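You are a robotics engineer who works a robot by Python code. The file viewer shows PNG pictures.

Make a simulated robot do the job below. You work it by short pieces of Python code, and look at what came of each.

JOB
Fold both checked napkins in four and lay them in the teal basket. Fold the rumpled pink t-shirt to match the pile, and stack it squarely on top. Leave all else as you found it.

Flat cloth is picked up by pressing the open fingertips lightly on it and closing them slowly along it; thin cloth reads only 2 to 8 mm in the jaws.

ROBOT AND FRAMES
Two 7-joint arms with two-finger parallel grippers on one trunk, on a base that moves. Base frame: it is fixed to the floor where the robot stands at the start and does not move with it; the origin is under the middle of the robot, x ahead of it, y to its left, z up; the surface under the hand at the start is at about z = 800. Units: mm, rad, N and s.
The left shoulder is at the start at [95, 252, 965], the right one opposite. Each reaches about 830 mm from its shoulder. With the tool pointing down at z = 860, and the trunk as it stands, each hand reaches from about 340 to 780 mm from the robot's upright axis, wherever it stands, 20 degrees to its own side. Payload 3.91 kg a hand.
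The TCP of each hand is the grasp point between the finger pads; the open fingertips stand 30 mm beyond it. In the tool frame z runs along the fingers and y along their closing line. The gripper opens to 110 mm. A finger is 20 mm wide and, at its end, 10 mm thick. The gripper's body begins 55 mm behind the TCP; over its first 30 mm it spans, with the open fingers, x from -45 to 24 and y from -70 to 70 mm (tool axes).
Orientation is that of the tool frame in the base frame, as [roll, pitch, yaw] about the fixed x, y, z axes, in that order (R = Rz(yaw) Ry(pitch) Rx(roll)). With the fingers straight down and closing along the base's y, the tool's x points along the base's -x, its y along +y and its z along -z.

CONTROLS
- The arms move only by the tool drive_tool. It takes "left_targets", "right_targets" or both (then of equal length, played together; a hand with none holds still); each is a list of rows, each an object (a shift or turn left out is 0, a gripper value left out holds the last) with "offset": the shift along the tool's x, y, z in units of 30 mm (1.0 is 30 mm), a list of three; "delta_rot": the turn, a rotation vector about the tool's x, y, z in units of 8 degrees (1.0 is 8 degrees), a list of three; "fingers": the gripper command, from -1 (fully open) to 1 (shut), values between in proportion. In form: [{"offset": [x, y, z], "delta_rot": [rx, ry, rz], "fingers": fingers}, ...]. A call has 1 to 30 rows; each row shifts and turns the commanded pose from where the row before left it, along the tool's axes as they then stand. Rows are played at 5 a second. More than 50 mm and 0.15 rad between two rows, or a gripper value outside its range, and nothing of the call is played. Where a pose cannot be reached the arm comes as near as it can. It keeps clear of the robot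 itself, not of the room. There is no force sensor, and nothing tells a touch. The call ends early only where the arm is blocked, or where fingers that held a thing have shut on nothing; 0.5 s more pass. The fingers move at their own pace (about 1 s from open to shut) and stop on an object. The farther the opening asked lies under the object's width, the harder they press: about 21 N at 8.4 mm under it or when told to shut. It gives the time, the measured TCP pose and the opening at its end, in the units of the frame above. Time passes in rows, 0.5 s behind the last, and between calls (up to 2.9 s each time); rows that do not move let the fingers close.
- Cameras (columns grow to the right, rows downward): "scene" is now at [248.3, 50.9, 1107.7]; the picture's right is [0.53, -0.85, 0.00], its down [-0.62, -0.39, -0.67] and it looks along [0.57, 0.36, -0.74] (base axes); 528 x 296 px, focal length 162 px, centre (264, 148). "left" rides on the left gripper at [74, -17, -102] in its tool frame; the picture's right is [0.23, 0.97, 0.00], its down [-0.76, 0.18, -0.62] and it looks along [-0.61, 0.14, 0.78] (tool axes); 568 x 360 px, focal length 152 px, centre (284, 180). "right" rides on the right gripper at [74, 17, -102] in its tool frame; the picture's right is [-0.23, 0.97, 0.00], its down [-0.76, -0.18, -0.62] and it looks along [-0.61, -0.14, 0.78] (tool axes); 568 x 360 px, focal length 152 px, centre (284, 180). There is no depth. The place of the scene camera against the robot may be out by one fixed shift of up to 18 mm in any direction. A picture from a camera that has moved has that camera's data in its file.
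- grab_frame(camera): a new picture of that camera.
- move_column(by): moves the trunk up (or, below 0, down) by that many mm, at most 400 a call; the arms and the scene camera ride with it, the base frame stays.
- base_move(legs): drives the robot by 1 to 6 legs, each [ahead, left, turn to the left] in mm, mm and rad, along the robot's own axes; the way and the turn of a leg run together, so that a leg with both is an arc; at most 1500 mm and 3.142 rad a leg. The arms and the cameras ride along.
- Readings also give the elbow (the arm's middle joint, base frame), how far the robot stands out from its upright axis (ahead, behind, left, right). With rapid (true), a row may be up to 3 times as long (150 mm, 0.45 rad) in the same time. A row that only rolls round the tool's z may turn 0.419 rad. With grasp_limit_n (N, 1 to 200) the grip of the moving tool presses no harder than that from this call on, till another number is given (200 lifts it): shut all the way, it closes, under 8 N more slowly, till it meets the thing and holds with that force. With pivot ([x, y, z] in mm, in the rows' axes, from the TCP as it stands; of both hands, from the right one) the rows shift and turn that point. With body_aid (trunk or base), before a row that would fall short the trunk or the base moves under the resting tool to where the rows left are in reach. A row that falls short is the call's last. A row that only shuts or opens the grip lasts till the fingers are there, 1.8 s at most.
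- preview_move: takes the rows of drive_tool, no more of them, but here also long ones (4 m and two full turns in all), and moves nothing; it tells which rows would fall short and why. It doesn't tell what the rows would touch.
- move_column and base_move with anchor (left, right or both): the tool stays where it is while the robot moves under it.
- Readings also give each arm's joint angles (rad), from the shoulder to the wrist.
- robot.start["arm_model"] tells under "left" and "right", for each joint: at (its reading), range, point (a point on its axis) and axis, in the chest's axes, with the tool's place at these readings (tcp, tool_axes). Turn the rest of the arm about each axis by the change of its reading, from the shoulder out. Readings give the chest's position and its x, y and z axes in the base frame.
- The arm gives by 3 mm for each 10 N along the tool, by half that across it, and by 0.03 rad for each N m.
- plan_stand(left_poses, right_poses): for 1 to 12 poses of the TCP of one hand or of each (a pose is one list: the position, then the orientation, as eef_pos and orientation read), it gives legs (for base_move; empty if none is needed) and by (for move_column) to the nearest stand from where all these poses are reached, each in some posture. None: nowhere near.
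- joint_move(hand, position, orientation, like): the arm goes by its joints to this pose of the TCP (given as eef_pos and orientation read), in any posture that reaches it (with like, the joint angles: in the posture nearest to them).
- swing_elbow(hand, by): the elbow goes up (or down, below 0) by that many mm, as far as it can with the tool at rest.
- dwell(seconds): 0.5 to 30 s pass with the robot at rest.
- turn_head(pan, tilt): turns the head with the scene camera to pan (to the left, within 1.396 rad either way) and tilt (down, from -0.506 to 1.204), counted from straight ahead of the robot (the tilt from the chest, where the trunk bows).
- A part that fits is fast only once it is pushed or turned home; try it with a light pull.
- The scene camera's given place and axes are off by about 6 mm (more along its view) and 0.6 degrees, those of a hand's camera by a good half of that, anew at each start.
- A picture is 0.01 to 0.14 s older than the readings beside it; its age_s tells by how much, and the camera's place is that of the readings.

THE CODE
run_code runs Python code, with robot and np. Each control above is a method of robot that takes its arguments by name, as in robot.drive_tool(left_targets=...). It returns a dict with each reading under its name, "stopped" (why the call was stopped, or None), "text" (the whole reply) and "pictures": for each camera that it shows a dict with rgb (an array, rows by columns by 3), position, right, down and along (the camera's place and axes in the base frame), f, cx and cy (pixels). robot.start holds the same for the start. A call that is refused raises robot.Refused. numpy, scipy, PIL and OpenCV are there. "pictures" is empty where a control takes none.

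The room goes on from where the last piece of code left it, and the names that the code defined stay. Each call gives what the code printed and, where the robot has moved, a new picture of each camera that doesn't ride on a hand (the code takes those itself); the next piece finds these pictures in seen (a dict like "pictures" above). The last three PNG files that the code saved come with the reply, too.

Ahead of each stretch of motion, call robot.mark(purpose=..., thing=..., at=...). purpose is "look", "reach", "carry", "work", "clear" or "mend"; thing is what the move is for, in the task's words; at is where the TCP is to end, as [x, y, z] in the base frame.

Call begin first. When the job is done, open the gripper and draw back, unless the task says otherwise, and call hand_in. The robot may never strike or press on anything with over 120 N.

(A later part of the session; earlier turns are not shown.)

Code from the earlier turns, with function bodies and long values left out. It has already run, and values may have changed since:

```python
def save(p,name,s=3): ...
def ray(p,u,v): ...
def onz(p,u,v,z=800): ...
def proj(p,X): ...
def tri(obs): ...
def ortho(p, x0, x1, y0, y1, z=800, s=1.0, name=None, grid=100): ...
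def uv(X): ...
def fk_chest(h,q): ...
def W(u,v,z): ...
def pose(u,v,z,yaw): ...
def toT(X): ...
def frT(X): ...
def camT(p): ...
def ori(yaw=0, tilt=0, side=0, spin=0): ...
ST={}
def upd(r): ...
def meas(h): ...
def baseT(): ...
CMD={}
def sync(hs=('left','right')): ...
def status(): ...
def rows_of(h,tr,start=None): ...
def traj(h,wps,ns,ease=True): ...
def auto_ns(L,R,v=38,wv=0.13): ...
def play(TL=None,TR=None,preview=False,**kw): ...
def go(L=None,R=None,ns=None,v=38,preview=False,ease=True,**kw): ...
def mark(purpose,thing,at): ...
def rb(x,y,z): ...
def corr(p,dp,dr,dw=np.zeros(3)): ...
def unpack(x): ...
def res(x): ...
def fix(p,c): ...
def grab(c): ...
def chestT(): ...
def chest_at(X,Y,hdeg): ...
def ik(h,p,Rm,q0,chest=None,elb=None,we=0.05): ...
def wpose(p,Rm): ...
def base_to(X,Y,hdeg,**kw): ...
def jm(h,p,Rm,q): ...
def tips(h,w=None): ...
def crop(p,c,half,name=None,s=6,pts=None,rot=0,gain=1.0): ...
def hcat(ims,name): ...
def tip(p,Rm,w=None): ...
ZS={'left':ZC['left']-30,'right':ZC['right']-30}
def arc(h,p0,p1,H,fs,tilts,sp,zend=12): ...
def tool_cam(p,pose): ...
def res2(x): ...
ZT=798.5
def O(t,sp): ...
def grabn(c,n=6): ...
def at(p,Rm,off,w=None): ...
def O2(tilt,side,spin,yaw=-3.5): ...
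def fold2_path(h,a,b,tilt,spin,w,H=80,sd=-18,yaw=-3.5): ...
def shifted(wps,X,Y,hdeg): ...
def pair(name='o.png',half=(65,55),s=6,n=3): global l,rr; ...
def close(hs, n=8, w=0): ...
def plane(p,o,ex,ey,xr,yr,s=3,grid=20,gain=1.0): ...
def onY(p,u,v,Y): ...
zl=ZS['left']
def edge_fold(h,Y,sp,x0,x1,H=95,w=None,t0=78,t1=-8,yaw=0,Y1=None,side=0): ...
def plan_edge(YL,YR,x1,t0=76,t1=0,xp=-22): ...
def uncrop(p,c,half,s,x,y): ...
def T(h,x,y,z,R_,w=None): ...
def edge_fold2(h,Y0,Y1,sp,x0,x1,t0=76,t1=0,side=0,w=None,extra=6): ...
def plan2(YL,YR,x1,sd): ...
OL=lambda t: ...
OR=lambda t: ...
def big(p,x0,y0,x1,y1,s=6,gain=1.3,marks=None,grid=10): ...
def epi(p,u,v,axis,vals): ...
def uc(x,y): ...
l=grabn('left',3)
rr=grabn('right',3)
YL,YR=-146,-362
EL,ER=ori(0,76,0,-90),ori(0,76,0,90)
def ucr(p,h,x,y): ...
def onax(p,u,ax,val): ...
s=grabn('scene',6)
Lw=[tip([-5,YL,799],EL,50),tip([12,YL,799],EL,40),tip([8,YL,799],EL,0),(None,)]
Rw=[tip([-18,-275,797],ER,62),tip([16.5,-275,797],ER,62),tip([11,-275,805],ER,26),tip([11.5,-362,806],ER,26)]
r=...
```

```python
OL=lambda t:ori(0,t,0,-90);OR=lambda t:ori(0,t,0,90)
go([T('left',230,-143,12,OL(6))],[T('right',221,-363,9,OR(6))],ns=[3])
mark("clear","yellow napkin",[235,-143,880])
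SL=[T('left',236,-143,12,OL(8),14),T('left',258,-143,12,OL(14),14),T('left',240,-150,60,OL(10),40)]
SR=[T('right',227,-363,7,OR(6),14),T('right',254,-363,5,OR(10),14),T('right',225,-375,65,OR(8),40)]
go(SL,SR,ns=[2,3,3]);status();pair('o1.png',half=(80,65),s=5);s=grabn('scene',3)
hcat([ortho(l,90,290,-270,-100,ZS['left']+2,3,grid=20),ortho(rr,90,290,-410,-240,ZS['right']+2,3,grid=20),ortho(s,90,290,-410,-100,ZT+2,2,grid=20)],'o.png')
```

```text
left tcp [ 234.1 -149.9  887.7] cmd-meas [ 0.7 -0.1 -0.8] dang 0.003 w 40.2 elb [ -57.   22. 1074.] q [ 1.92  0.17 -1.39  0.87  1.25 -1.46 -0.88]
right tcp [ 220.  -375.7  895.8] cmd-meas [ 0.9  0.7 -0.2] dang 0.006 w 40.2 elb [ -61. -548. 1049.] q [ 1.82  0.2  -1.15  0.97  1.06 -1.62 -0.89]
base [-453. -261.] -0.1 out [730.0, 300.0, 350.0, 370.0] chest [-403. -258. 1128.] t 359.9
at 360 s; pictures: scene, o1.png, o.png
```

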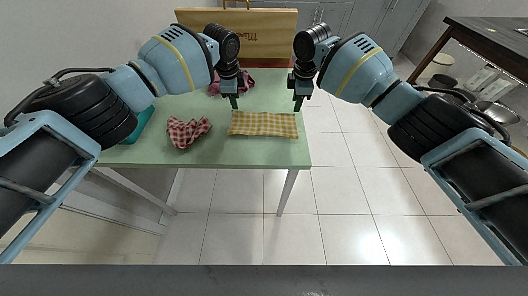

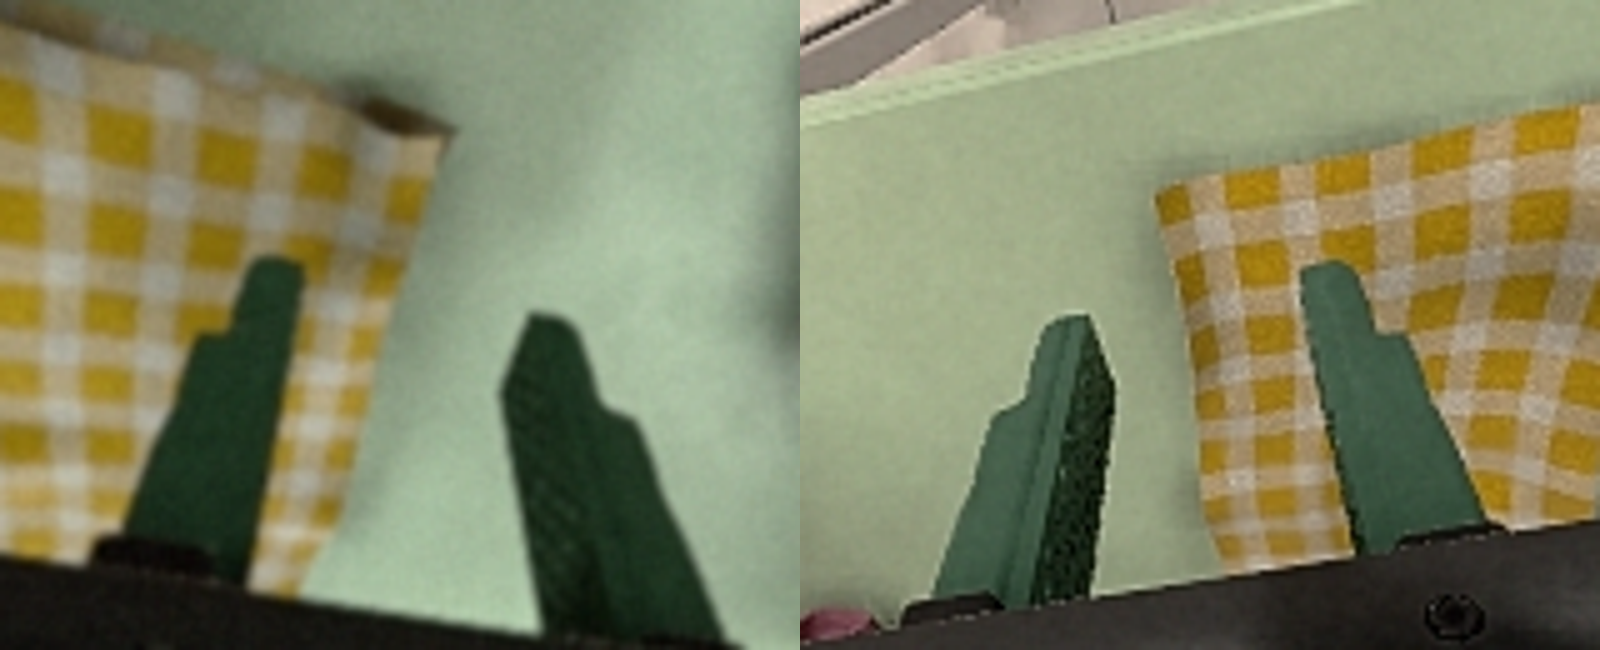

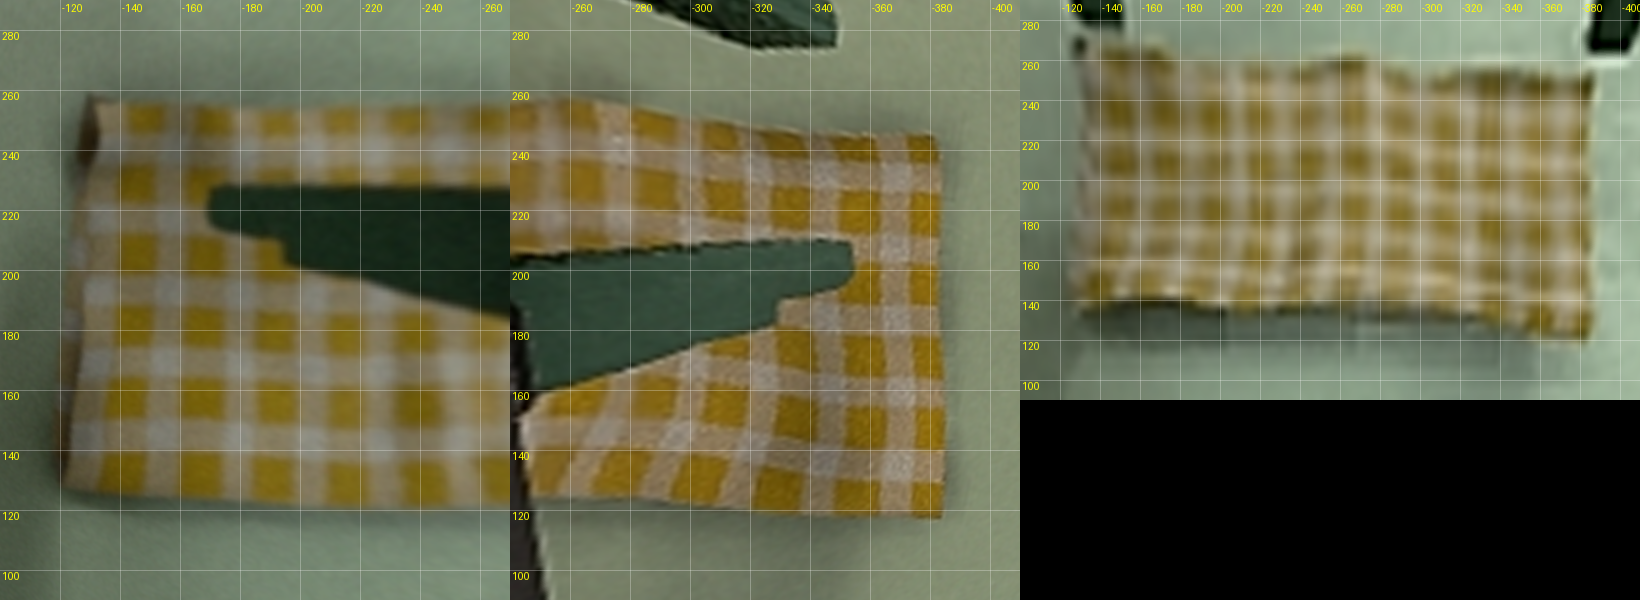

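```python
mark("reach","yellow napkin",[187,-253,826])
Lw=[T('left',205,-210,55,ori(0,3,0,-45),80),T('left',187,-253,20,ori(0,0,0,-2),110),T('left',187,-253,-2,ori(0,0,0,-2),110)]
Rw=[T('right',150,-440,75,ori(0,10,0,90),44),T('right',70,-470,80,ori(0,25,0,90),44),T('right',60,-470,80,ori(0,27,0,90),44)]
L2=[T('left',165,-255,-2.2,ori(0,0,0,-72)),T('left',150,-257,-2.2,ori(0,0,0,-96)),T('left',119,-259,-2.2,ori(0,0,0,-96))]
r=go(Lw+L2,Rw+[(None,)]*3,ns=[6,6,2,8,3,3],preview=True)
if 'every row' in r['text']:
    go(Lw,Rw,ns=[6,6,2]);status()
    if CMD['left'][0][2]-meas('left')[0][2]<-0.8:
        mark("work","yellow napkin",[119,-259,826]);go(L2,ns=[11,4,3]);status()
    s=grabn('scene',3);l=grabn('left',3);hcat([ortho(s,-50,290,-400,-120,ZT,2.2,grid=20),ortho(l,-50,290,-400,-120,zl,2.2,grid=20)],'o.png')
```

```text
PREVIEW every row is in reach
left tcp [ 186.4 -252.9  829.4] cmd-meas [ 0.6 -0.1 -4. ] dang 0.013 w 110.0 elb [ -68.  -84. 1049.] q [ 1.83 -0.15 -1.35  0.55  1.23 -1.51  0.65]
right tcp [  45.2 -469.7  909.1] cmd-meas [ 1.2 -0.3 -1.5] dang 0.002 w 43.2 elb [-170. -740. 1006.] q [ 1.52  0.84 -1.07  2.18  0.88 -1.65 -0.43]
base [-453. -261.] -0.1 out [690.0, 300.0, 310.0, 560.0] chest [-404. -258. 1127.] t 363.0
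left tcp [ 118.4 -258.9  827.7] cmd-meas [ 0.6 -0.1 -2.5] dang 0.002 w 109.9 elb [ -62.   -9. 1035.] q [ 1.81  0.08 -1.46  1.13  1.3  -1.54 -0.64]
right tcp [  45.5 -469.7  909. ] cmd-meas [ 0.9 -0.3 -1.4] dang 0.004 w 43.2 elb [-169. -741. 1006.] q [ 1.52  0.84 -1.07  2.18  0.88 -1.66 -0.43]
base [-453. -261.] -0.1 out [640.0, 300.0, 320.0, 560.0] chest [-403. -258. 1127.] t 367.0
at 367 s; pictures: scene, o.png
```

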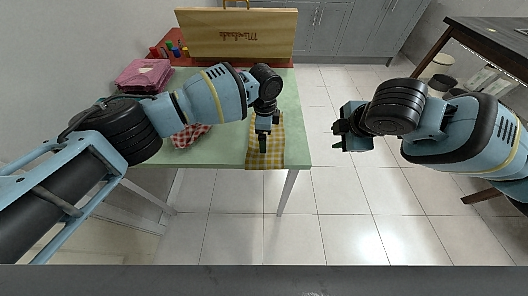

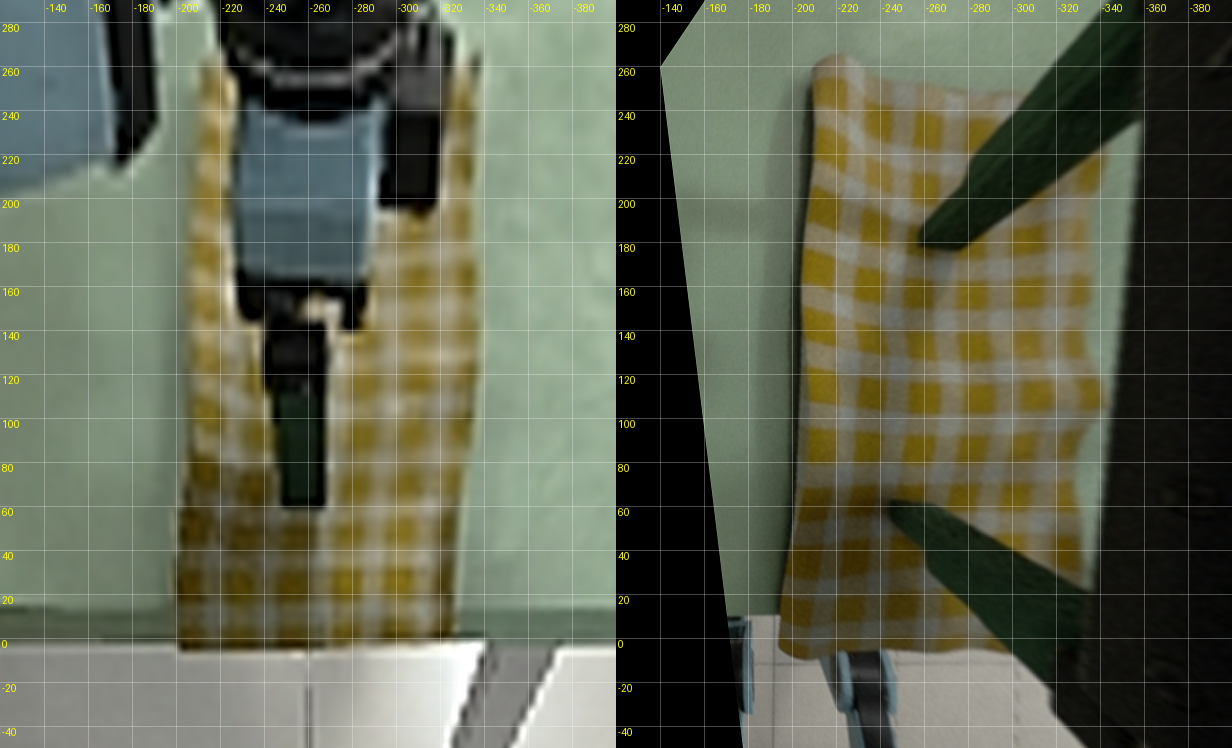

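```python
go([T('left',116,-259,-2,ori(0,0,0,-96)),T('left',116,-259,12,ori(0,0,0,-96))],ns=[1,1])
mark("reach","yellow napkin",[-17,-209,803])
sd=9;YL,YR=-213,-308
Lw,Rw=plan2(YL,YR,225,sd)
Lw=[T('left',70,-200,60,ori(0,22,-3,-92),50)]+Lw[:3];Rw=[T('right',30,-400,65,ori(0,35,3,90),50)]+Rw[:3]
FL=edge_fold2('left',YL,-226,-90,6,226,t1=12,side=-sd,extra=3);FR=edge_fold2('right',YR,-321,90,6,226,t1=12,side=sd,extra=3)
r=go(Lw+FL,Rw+FR,ns=[4,6,2,2,2,2,2,2,2,2],preview=True)
if 'every row' in r['text']:
    go(Lw,Rw,ns=[4,7,2,3]);status();pair(half=(80,65),s=5)
```

```text
PREVIEW every row is in reach
left tcp [ -17.5 -207.7  803.5] cmd-meas [ 0.8 -0.6 -0.3] dang 0.004 w 50.4 elb [-122.  105.  946.] q [ 1.53  0.42 -2.03  2.11 -0.51 -1.68  0.33]
right tcp [ -17.7 -312.3  806.9] cmd-meas [ 1.  -0.4 -0.7] dang 0.004 w 50.2 elb [-180. -647.  893.] q [ 1.25  0.51 -1.72  2.12 -0.66 -1.53  0.09]
base [-453. -261.] -0.1 out [480.0, 300.0, 430.0, 450.0] chest [-403. -258. 1127.] t 371.3
at 371 s; pictures: scene, o.png
```

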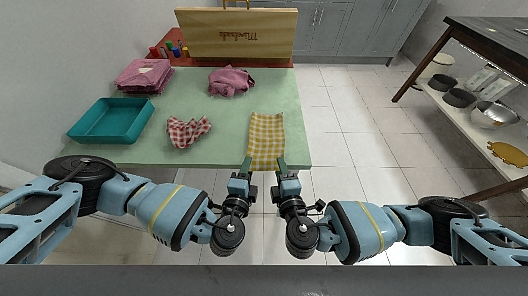

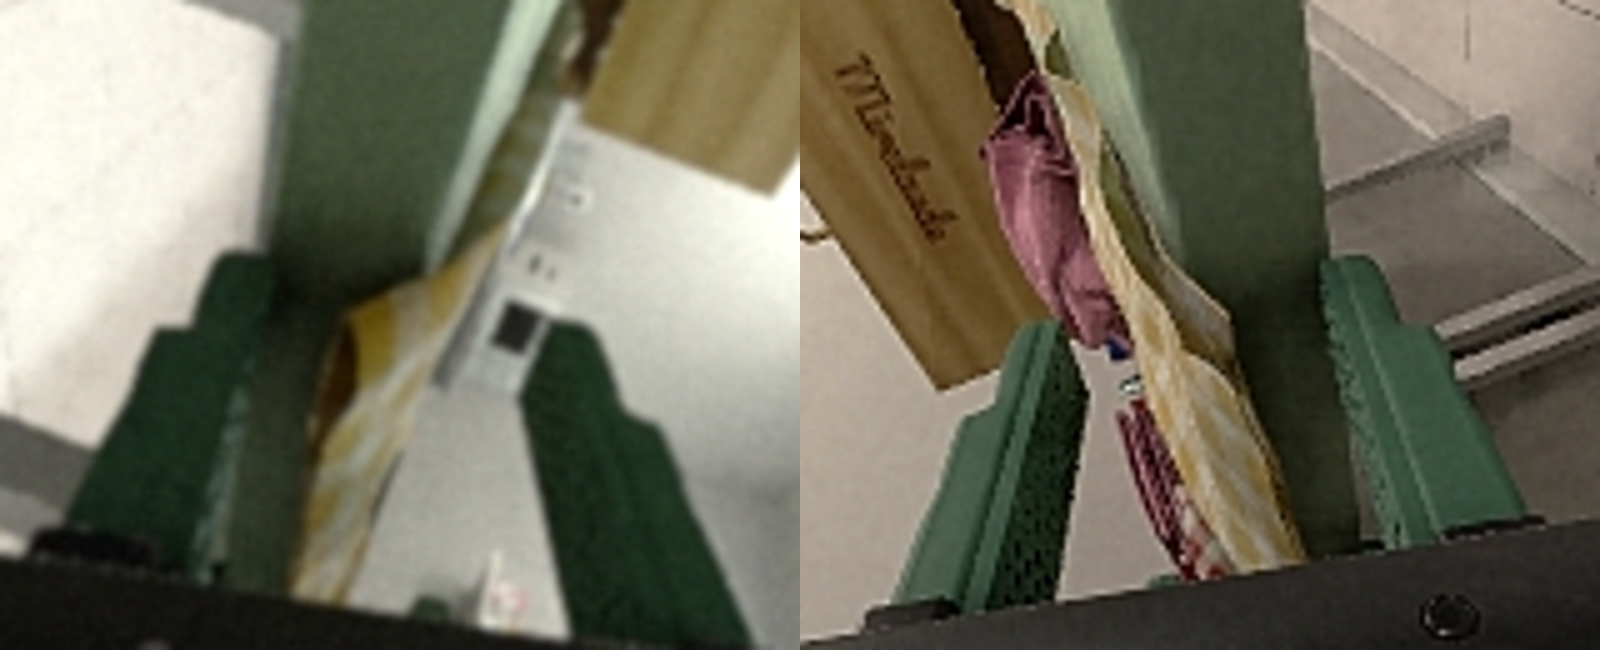

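```python
go([tip([7,YL,799],ori(0,76,-sd,-90),0)],[tip([7,YR,801],ori(0,76,sd,90),0)],ns=[6],ease=False);print(ST['left_grip_width'],ST['right_grip_width'])
mark("work","yellow napkin",[226,-226,838])
if min(ST['left_grip_width'],ST['right_grip_width'])>1 and max(ST['left_grip_width'],ST['right_grip_width'])<6:
    go(FL[:5],FR[:5],ns=[2,4,4,3,3]);status();pair('o1.png',half=(80,65),s=5)
    hcat([ortho(l,90,290,-350,-180,ZS['left']+3,3.5,grid=20),ortho(rr,90,290,-370,-200,ZS['right']+3,3.5,grid=20)],'o.png')
else: pair('o1.png',half=(80,65),s=5)
```

```text
2.3 2.3
left tcp [ 190.3 -219.   864.1] cmd-meas [ 0.9 -0.6 -0.1] dang 0.005 w 2.3 elb [ -61.   35. 1052.] q [ 1.85  0.21 -1.42  1.14  1.27 -1.32 -0.68]
right tcp [ 190.4 -324.5  868.4] cmd-meas [ 0.8  0.4 -0.9] dang 0.004 w 2.3 elb [ -74. -562. 1011.] q [ 1.69  0.24 -1.12  1.2   1.05 -1.49 -0.76]
base [-453. -261.] -0.1 out [690.0, 300.0, 370.0, 380.0] chest [-404. -258. 1128.] t 377.6
at 378 s; pictures: scene, o1.png, o.png
```

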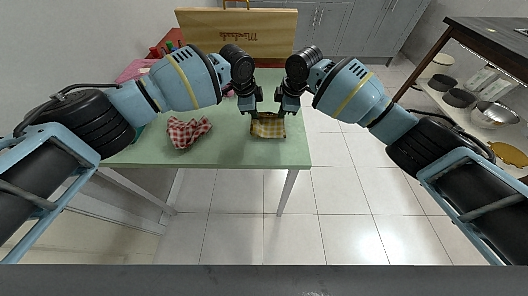

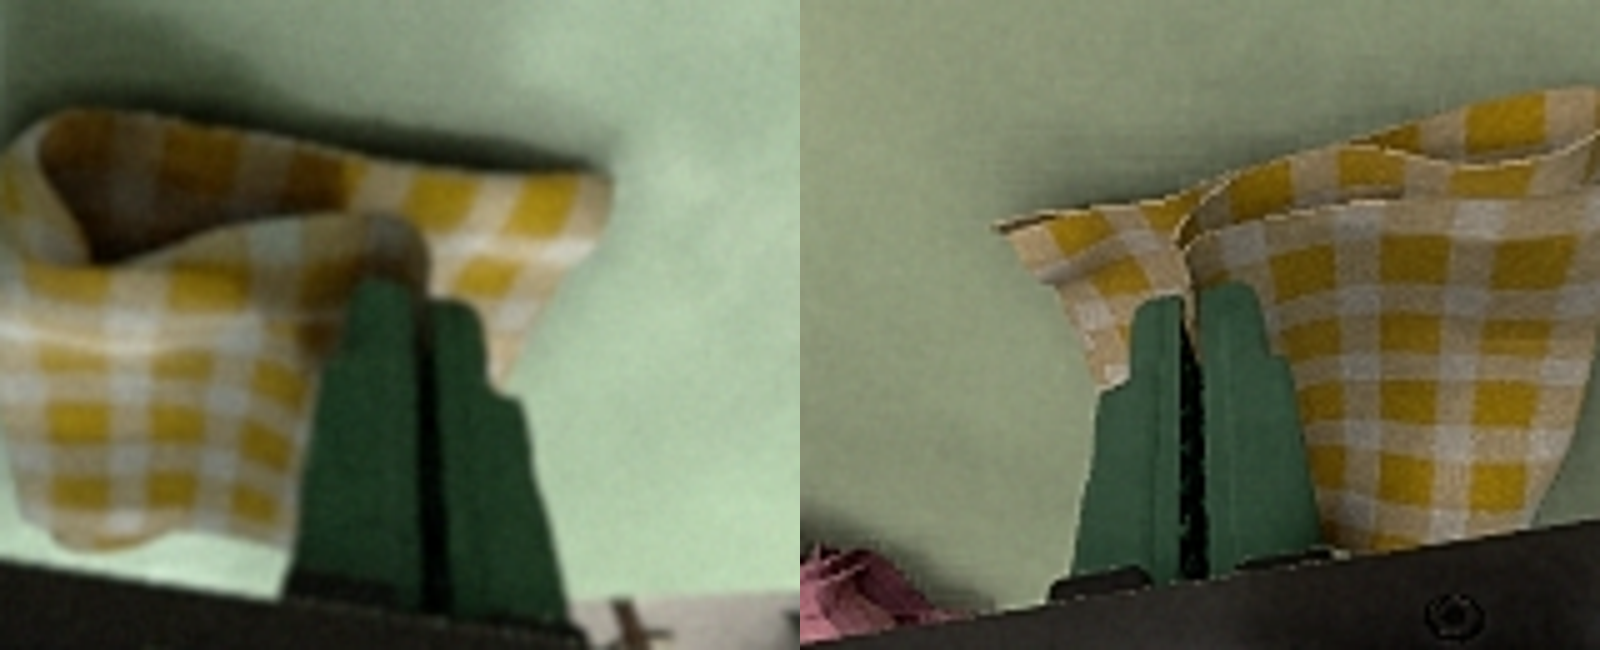

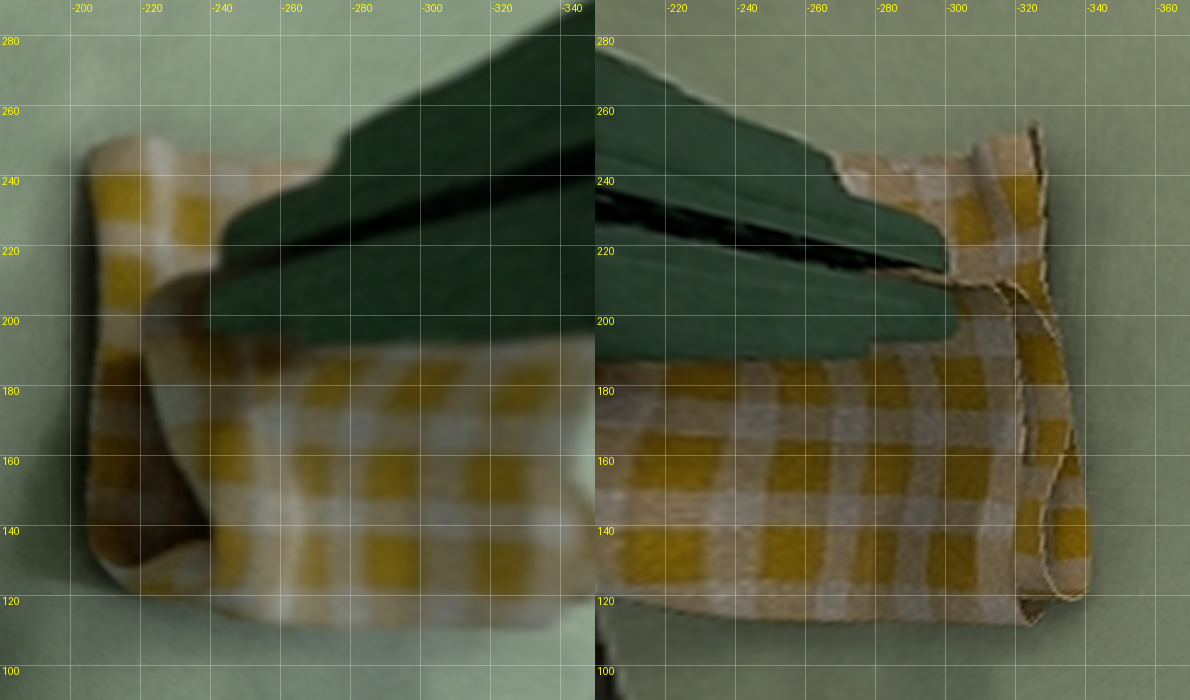

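```python
OL=lambda t:ori(0,t,-sd,-90);OR=lambda t:ori(0,t,sd,90)
go([T('left',227,-223,14,OL(12))],[T('right',227,-318,13,OR(12))],ns=[3])
mark("clear","yellow napkin",[200,-210,890])
SL=[T('left',233,-223,15,OL(14),16),T('left',257,-223,14,OL(20),16),T('left',225,-212,65,OL(12),30)]
SR=[T('right',233,-318,13,OR(14),16),T('right',257,-318,13,OR(20),16),T('right',215,-365,70,OR(12),30)]
go(SL,SR,ns=[2,3,3]);status();pair('o1.png',half=(80,65),s=5)
hcat([ortho(l,90,290,-350,-180,ZS['left']+6,3.5,grid=20),ortho(rr,90,290,-370,-180,ZS['right']+6,3.5,grid=20)],'o.png')
```

```text
left tcp [ 217.7 -206.4  892.2] cmd-meas [ 1.1 -0.9 -0.8] dang 0.003 w 30.5 elb [ -57.   23. 1071.] q [ 1.91  0.18 -1.4   0.99  1.32 -1.35 -0.79]
right tcp [ 207.8 -369.9  899.8] cmd-meas [1.  0.2 0.1] dang 0.004 w 29.8 elb [ -72. -587. 1030.] q [ 1.75  0.31 -1.09  1.18  1.11 -1.52 -0.84]
base [-453. -261.] -0.1 out [720.0, 300.0, 360.0, 410.0] chest [-403. -258. 1127.] t 380.9
at 381 s; pictures: scene, o1.png, o.png
```

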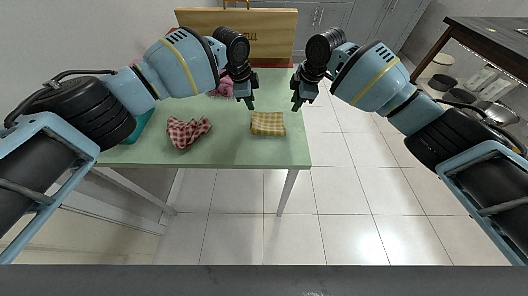

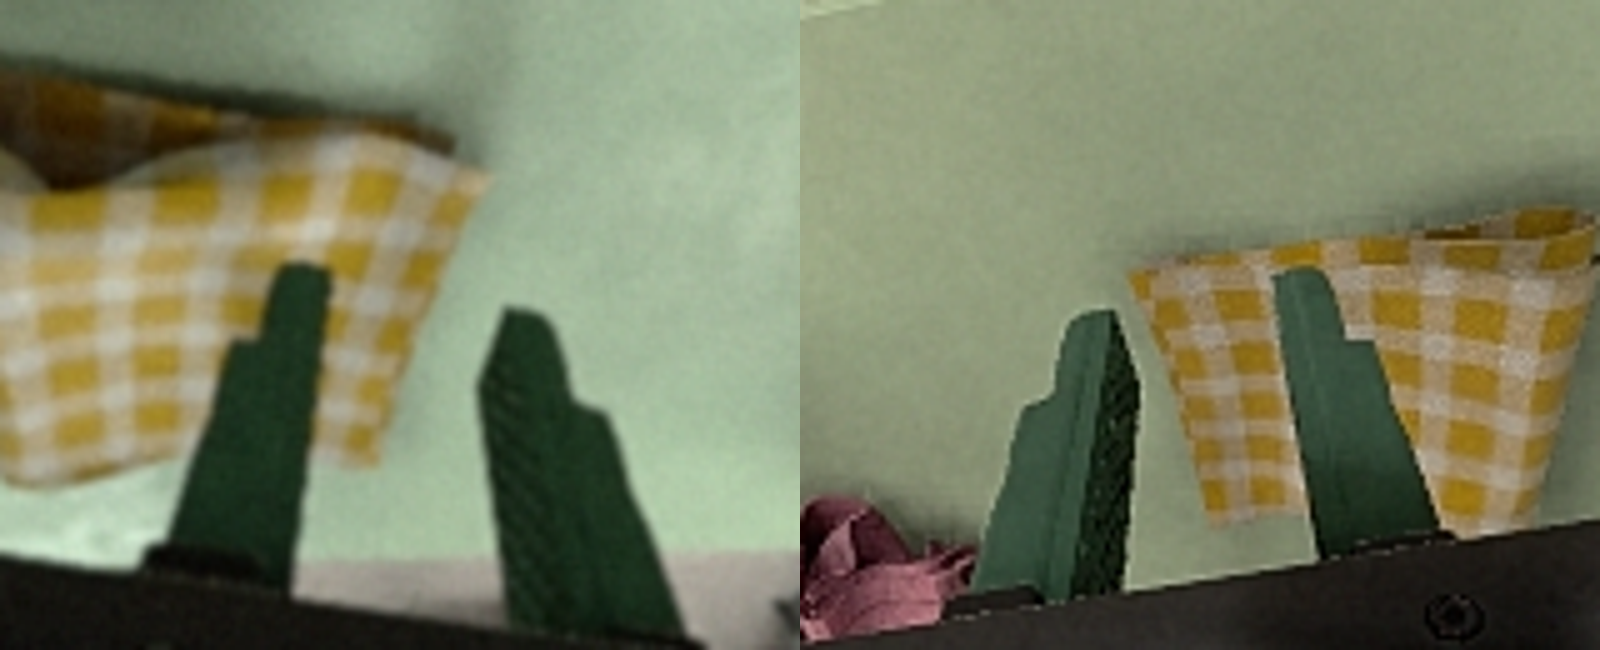

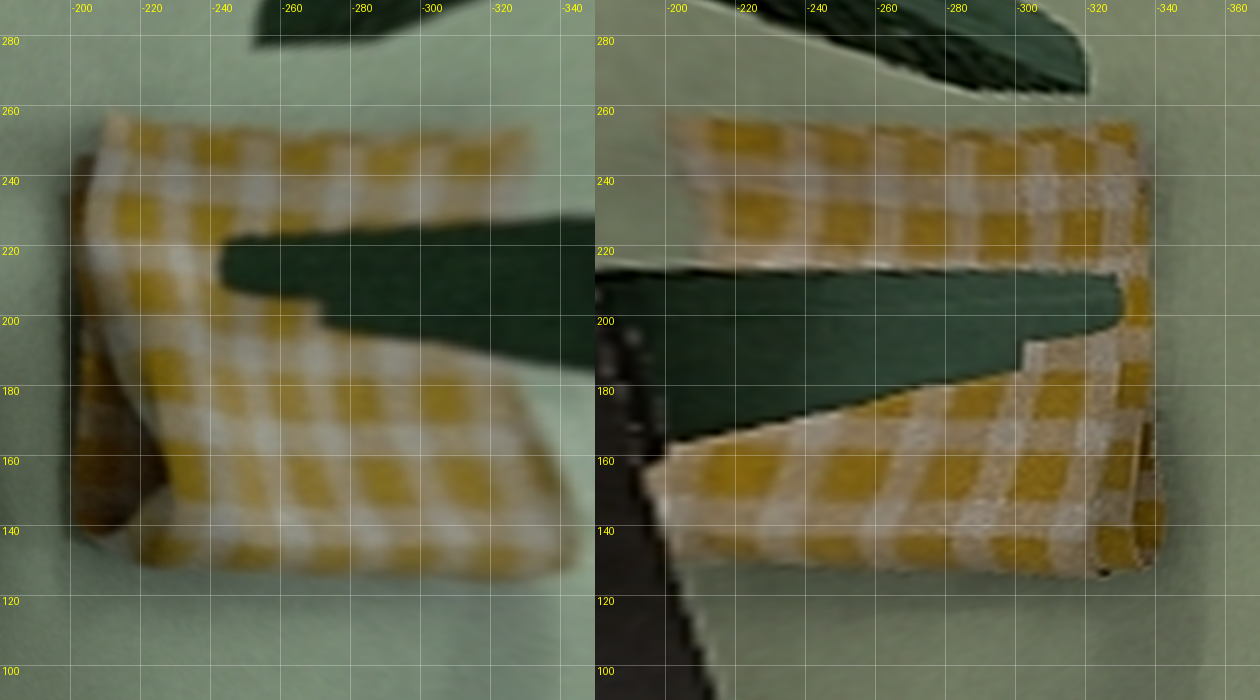

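```python
print(status())
s=grabn('scene',3)
ortho(s,-50,650,-450,450,ZT,1.4,'o.png',50)
```

```text
left tcp [ 217.7 -206.4  892.2] cmd-meas [ 1.1 -0.9 -0.8] dang 0.003 w 30.5 elb [ -57.   23. 1071.] q [ 1.91  0.18 -1.4   0.99  1.32 -1.35 -0.79]
right tcp [ 207.8 -369.9  899.8] cmd-meas [1.  0.2 0.1] dang 0.004 w 29.8 elb [ -72. -587. 1030.] q [ 1.75  0.31 -1.09  1.18  1.11 -1.52 -0.84]
base [-453. -261.] -0.1 out [720.0, 300.0, 360.0, 410.0] chest [-403. -258. 1127.] t 380.9
None
at 381 s; pictures: o.png
```

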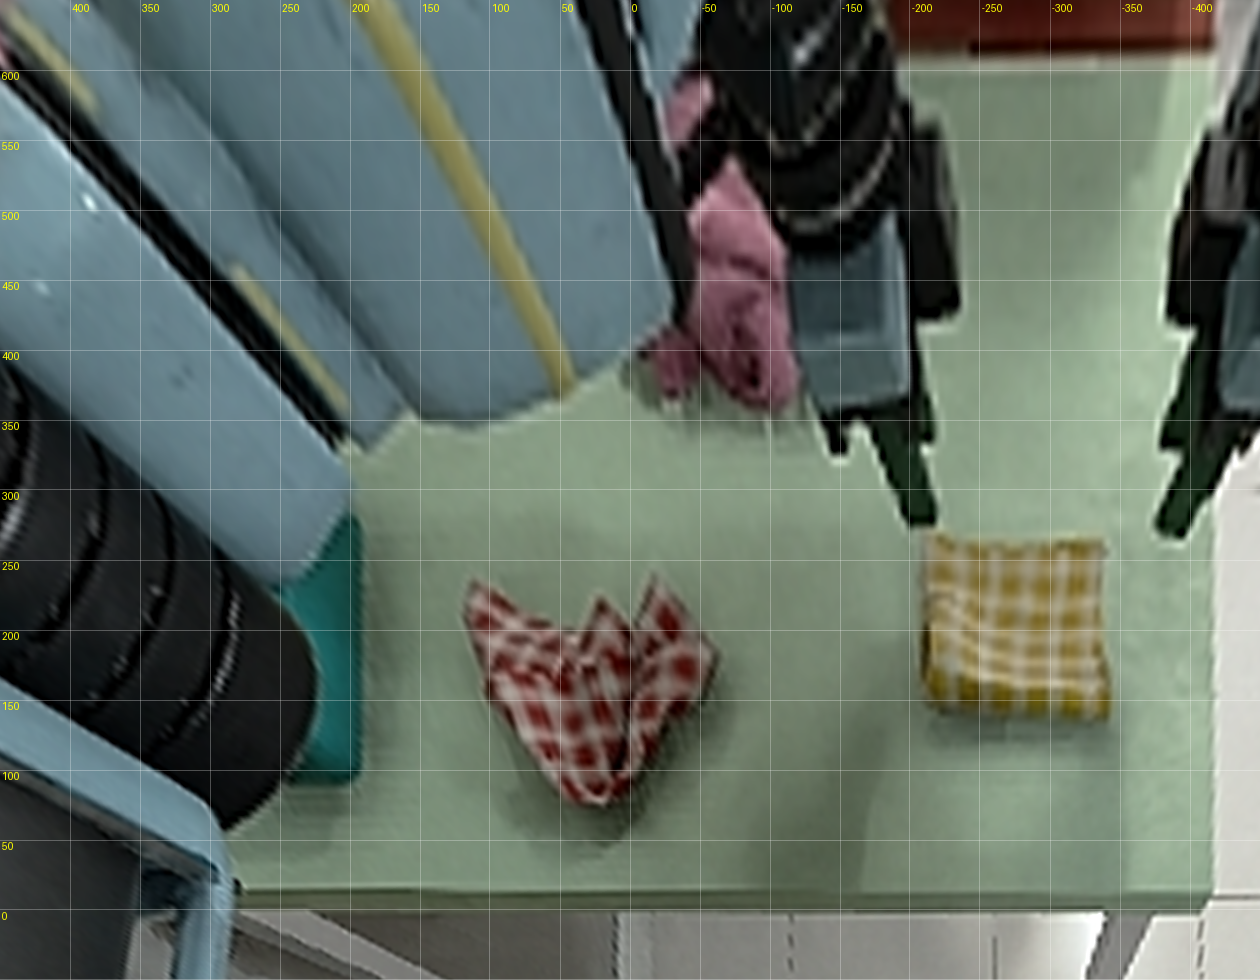

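```python
l=grabn('left',4);rr=grabn('right',4)
save(l,'l.png',2);save(rr,'r.png',2)
hcat([ortho(l,90,290,-380,-160,ZT+4,3,None,20),ortho(rr,90,290,-380,-160,ZT+4,3,None,20)],'o.png')
```

```text
at 381 s; pictures: l.png, r.png, o.png
```

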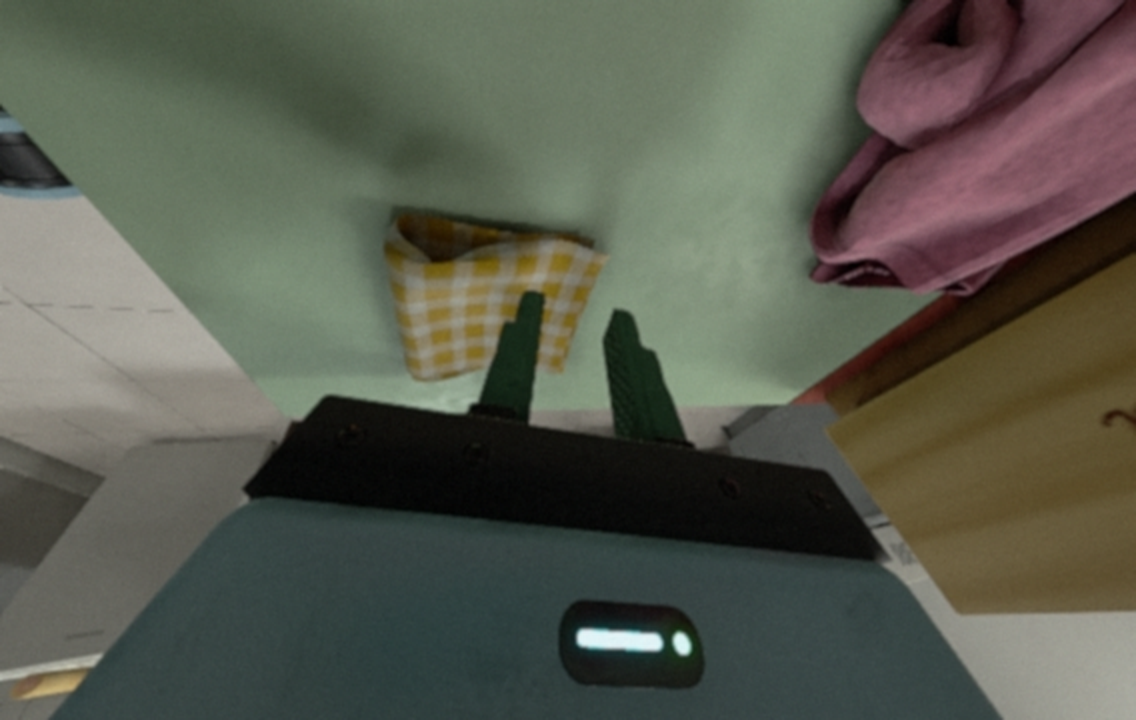

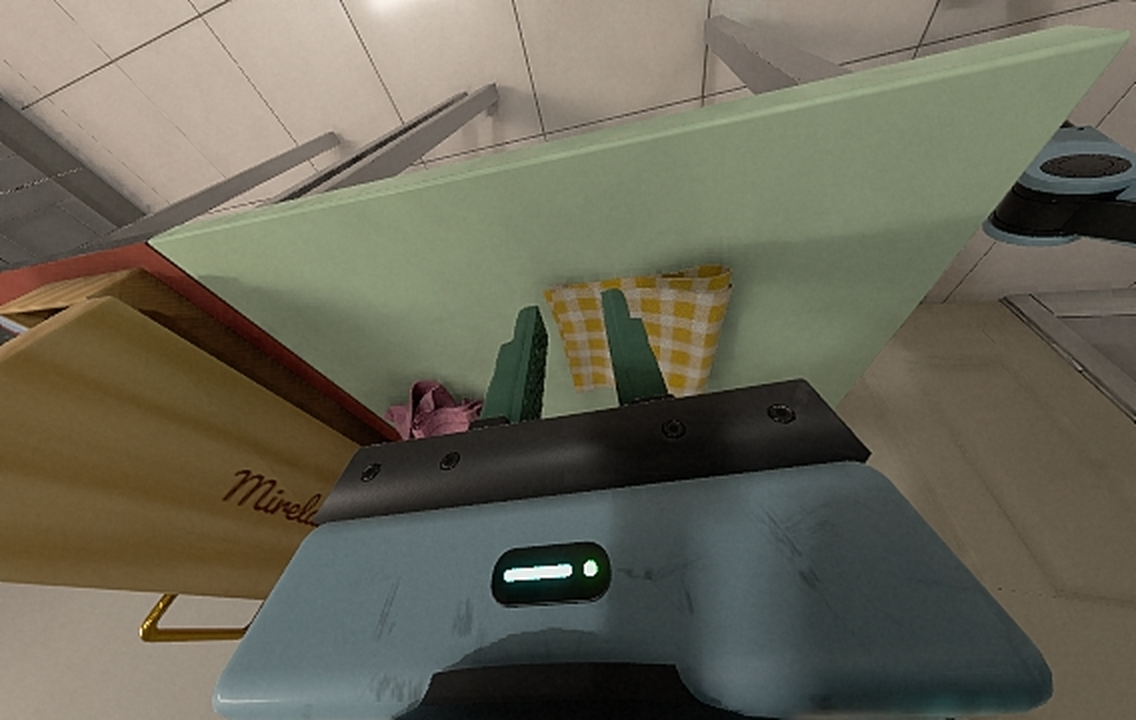

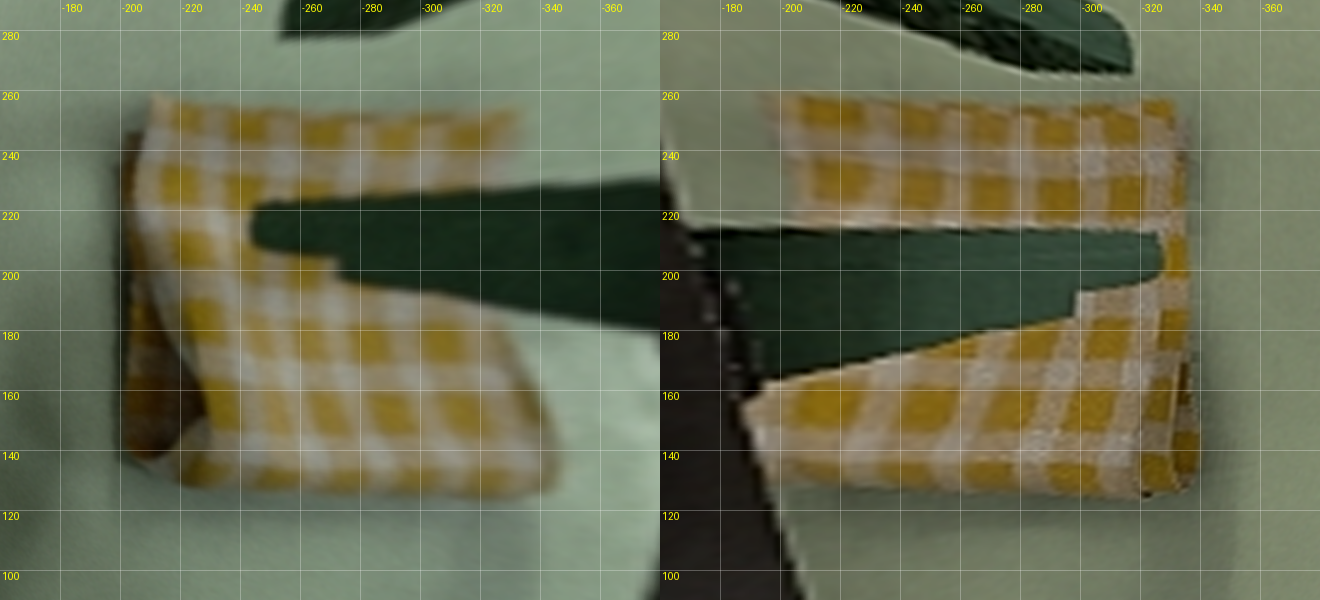

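```python
c0=np.array([203,-268]);c1=np.array([40,-200])
def turnpath(h,c0,c1,s0,s1,z,w,n=6,tilt=0):
    return [T(h,*(c0+(c1-c0)*f),z,ori(0,tilt,0,s0+(s1-s0)*f),w) for f in np.linspace(0,1,n+1)[1:]]
La=[T('left',210,-225,60,ori(0,6,-5,-130),55),T('left',203,-268,30,ori(0,0,0,-180),72),T('left',203,-268,-1.5,ori(0,0,0,-180),72)]
Ra=[T('right',170,-440,90,ori(0,12,9,90),40),T('right',120,-500,110,ori(0,20,5,90),50),(None,)]
r=go(La,Ra,ns=[6,7,4],preview=True)
Lb=turnpath('left',c0,c1,-180,0,-1.5,72)
r=go(La+Lb,None,ns=[6,7,4]+[4]*6,preview=True)
```

```text
PREVIEW left hand would fall short: row 13, 14, 16 (row 13: the arm is stretched; short by 5.0 mm and 0.087 rad; the last pose is in reach with the trunk moved by -50.0 mm; with body_aid the robot looks for a place from which the rows are in reach)
PREVIEW left hand would fall short: row 7, 8, 9, 10 (row 7: the arm is stretched; short by 7.0 mm and 0.122 rad; another posture of the arm reaches the last pose; with body_aid the robot looks for a place from which the rows are in reach)
at 381 s; pictures: scene
```

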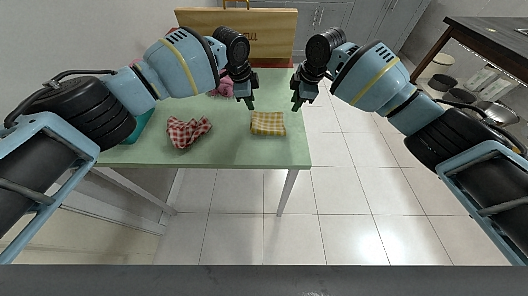

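```python
La=[T('left',205,-225,60,ori(0,12,-5,-130),55),T('left',200,-266,30,ori(0,10,0,-180),72),T('left',200,-266,-1,ori(0,10,0,-180),72)]
Lb=[T('left',165,-252,-1.5,ori(0,0,0,-176),72)]+turnpath('left',np.array([165,-252]),np.array([42,-200]),-176,0,-1.5,72)
r=go(La,Ra,ns=[6,7,4],preview=True)
r=go(La+Lb,None,ns=[6,7,4]+[3]+[4]*6,preview=True)
```

```text
PREVIEW every row is in reach
PREVIEW every row is in reach
at 381 s; pictures: scene
```

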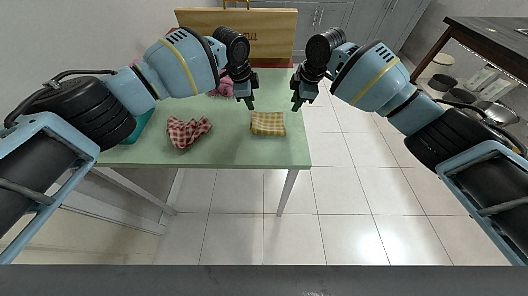

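```python
mark('reach','yellow checked napkin',La[-1][0])
go(La,Ra,ns=[6,7,4])
mark('work','yellow checked napkin',Lb[-1][0])
go(Lb[:4],None,ns=[3,4,4,4])
status()
l=grabn('left',3);s=grabn('scene',3)
hcat([ortho(l,-20,240,-360,-100,ZT+4,2.5,None,20),ortho(s,-20,240,-360,-100,ZT+4,2.5,None,20)],'o.png')
save(l,'l.png',2)
```

```text
left tcp [ 103.8 -226.6  828.8] cmd-meas [-0.3  0.6 -2.9] dang 0.009 w 72.5 elb [ -64.   33. 1040.] q [ 1.82  0.2  -1.5   1.3   1.34 -1.52 -0.45]
right tcp [ 108.5 -502.6  939.2] cmd-meas [ 1.3 -0.  -0.2] dang 0.004 w 48.8 elb [-156. -737. 1029.] q [ 1.63  0.83 -1.    1.87  1.13 -1.59 -0.7 ]
base [-453. -261.] -0.1 out [610.0, 300.0, 360.0, 560.0] chest [-404. -258. 1128.] t 388.3
at 388 s; pictures: scene, o.png, l.png
```

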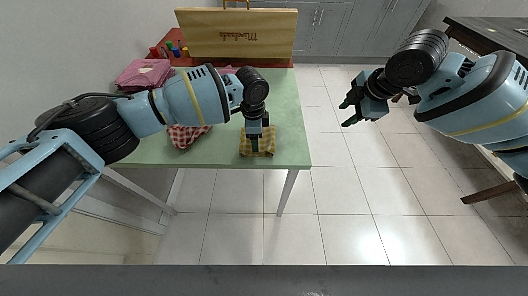

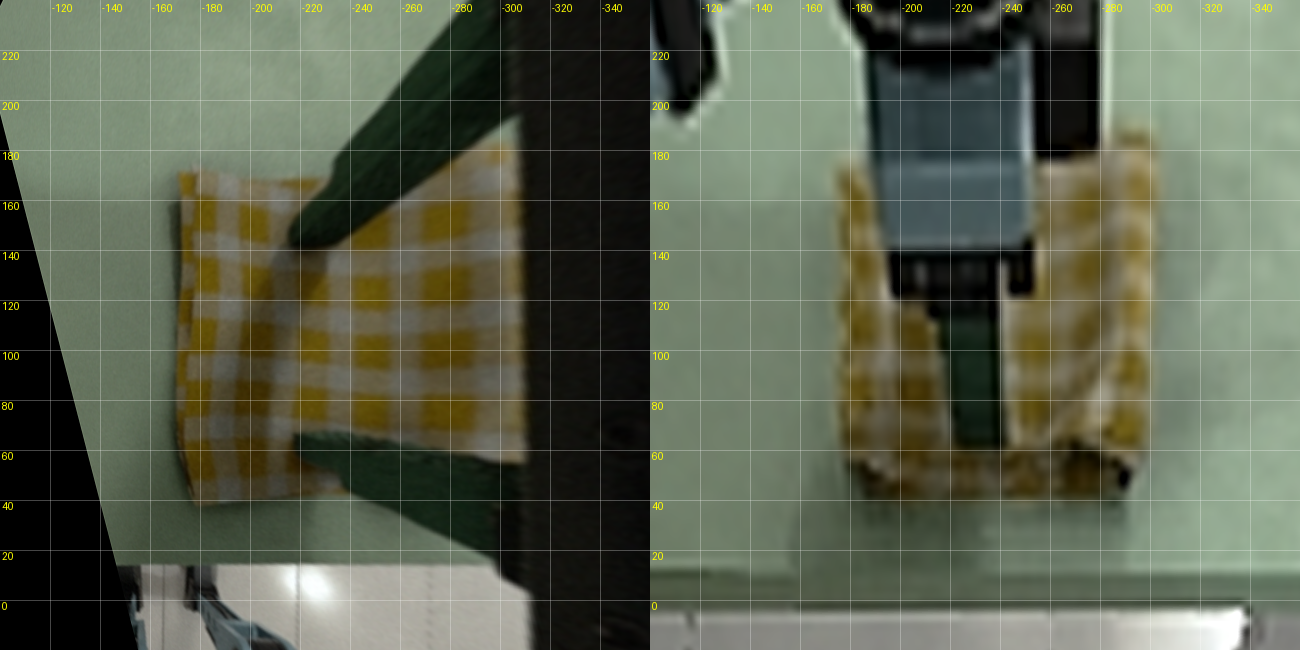

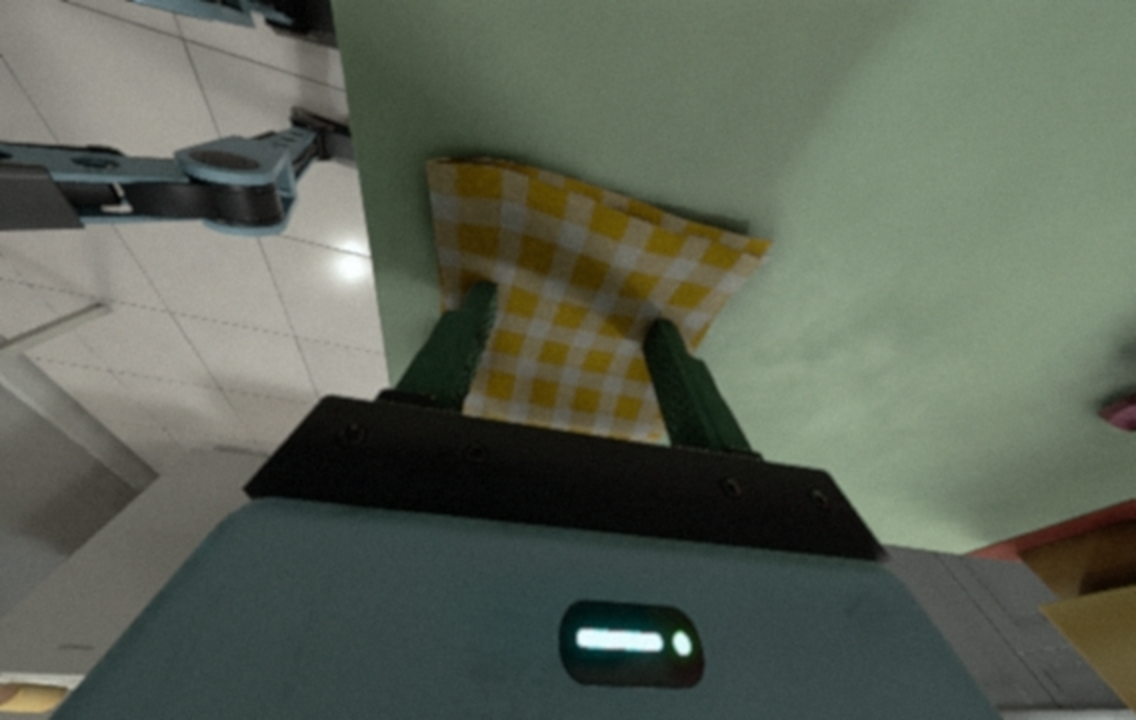

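```python
Lb=[T('left',94,-218,-1.5,ori(0,0,0,-58),72),T('left',82,-209,-1.5,ori(0,0,0,-29),72),T('left',64,-202,-1.5,ori(0,0,0,-3),72),T('left',44,-200,-1.5,ori(0,0,0,0),72)]
mark('work','yellow checked napkin',Lb[-1][0])
go(Lb,None,ns=[4,4,4,2])
status()
l=grabn('left',3);s=grabn('scene',3)
hcat([ortho(l,-60,200,-330,-70,ZT+2,2.5,None,20),ortho(s,-60,200,-330,-70,ZT+2,2.5,None,20)],'o.png')
save(l,'l.png',2)
```

```text
left tcp [  45.1 -199.4  829. ] cmd-meas [-1.1 -0.6 -3.1] dang 0.002 w 72.5 elb [ -82.   81. 1008.] q [ 1.71  0.35 -1.39  1.63  1.23 -1.64  1.24]
right tcp [ 108.5 -502.4  939.3] cmd-meas [ 1.3 -0.3 -0.3] dang 0.004 w 48.8 elb [-156. -737. 1028.] q [ 1.63  0.83 -0.99  1.87  1.13 -1.6  -0.7 ]
base [-453. -261.] -0.1 out [600.0, 300.0, 410.0, 560.0] chest [-403. -258. 1126.] t 391.5
at 391 s; pictures: scene, o.png, l.png
```

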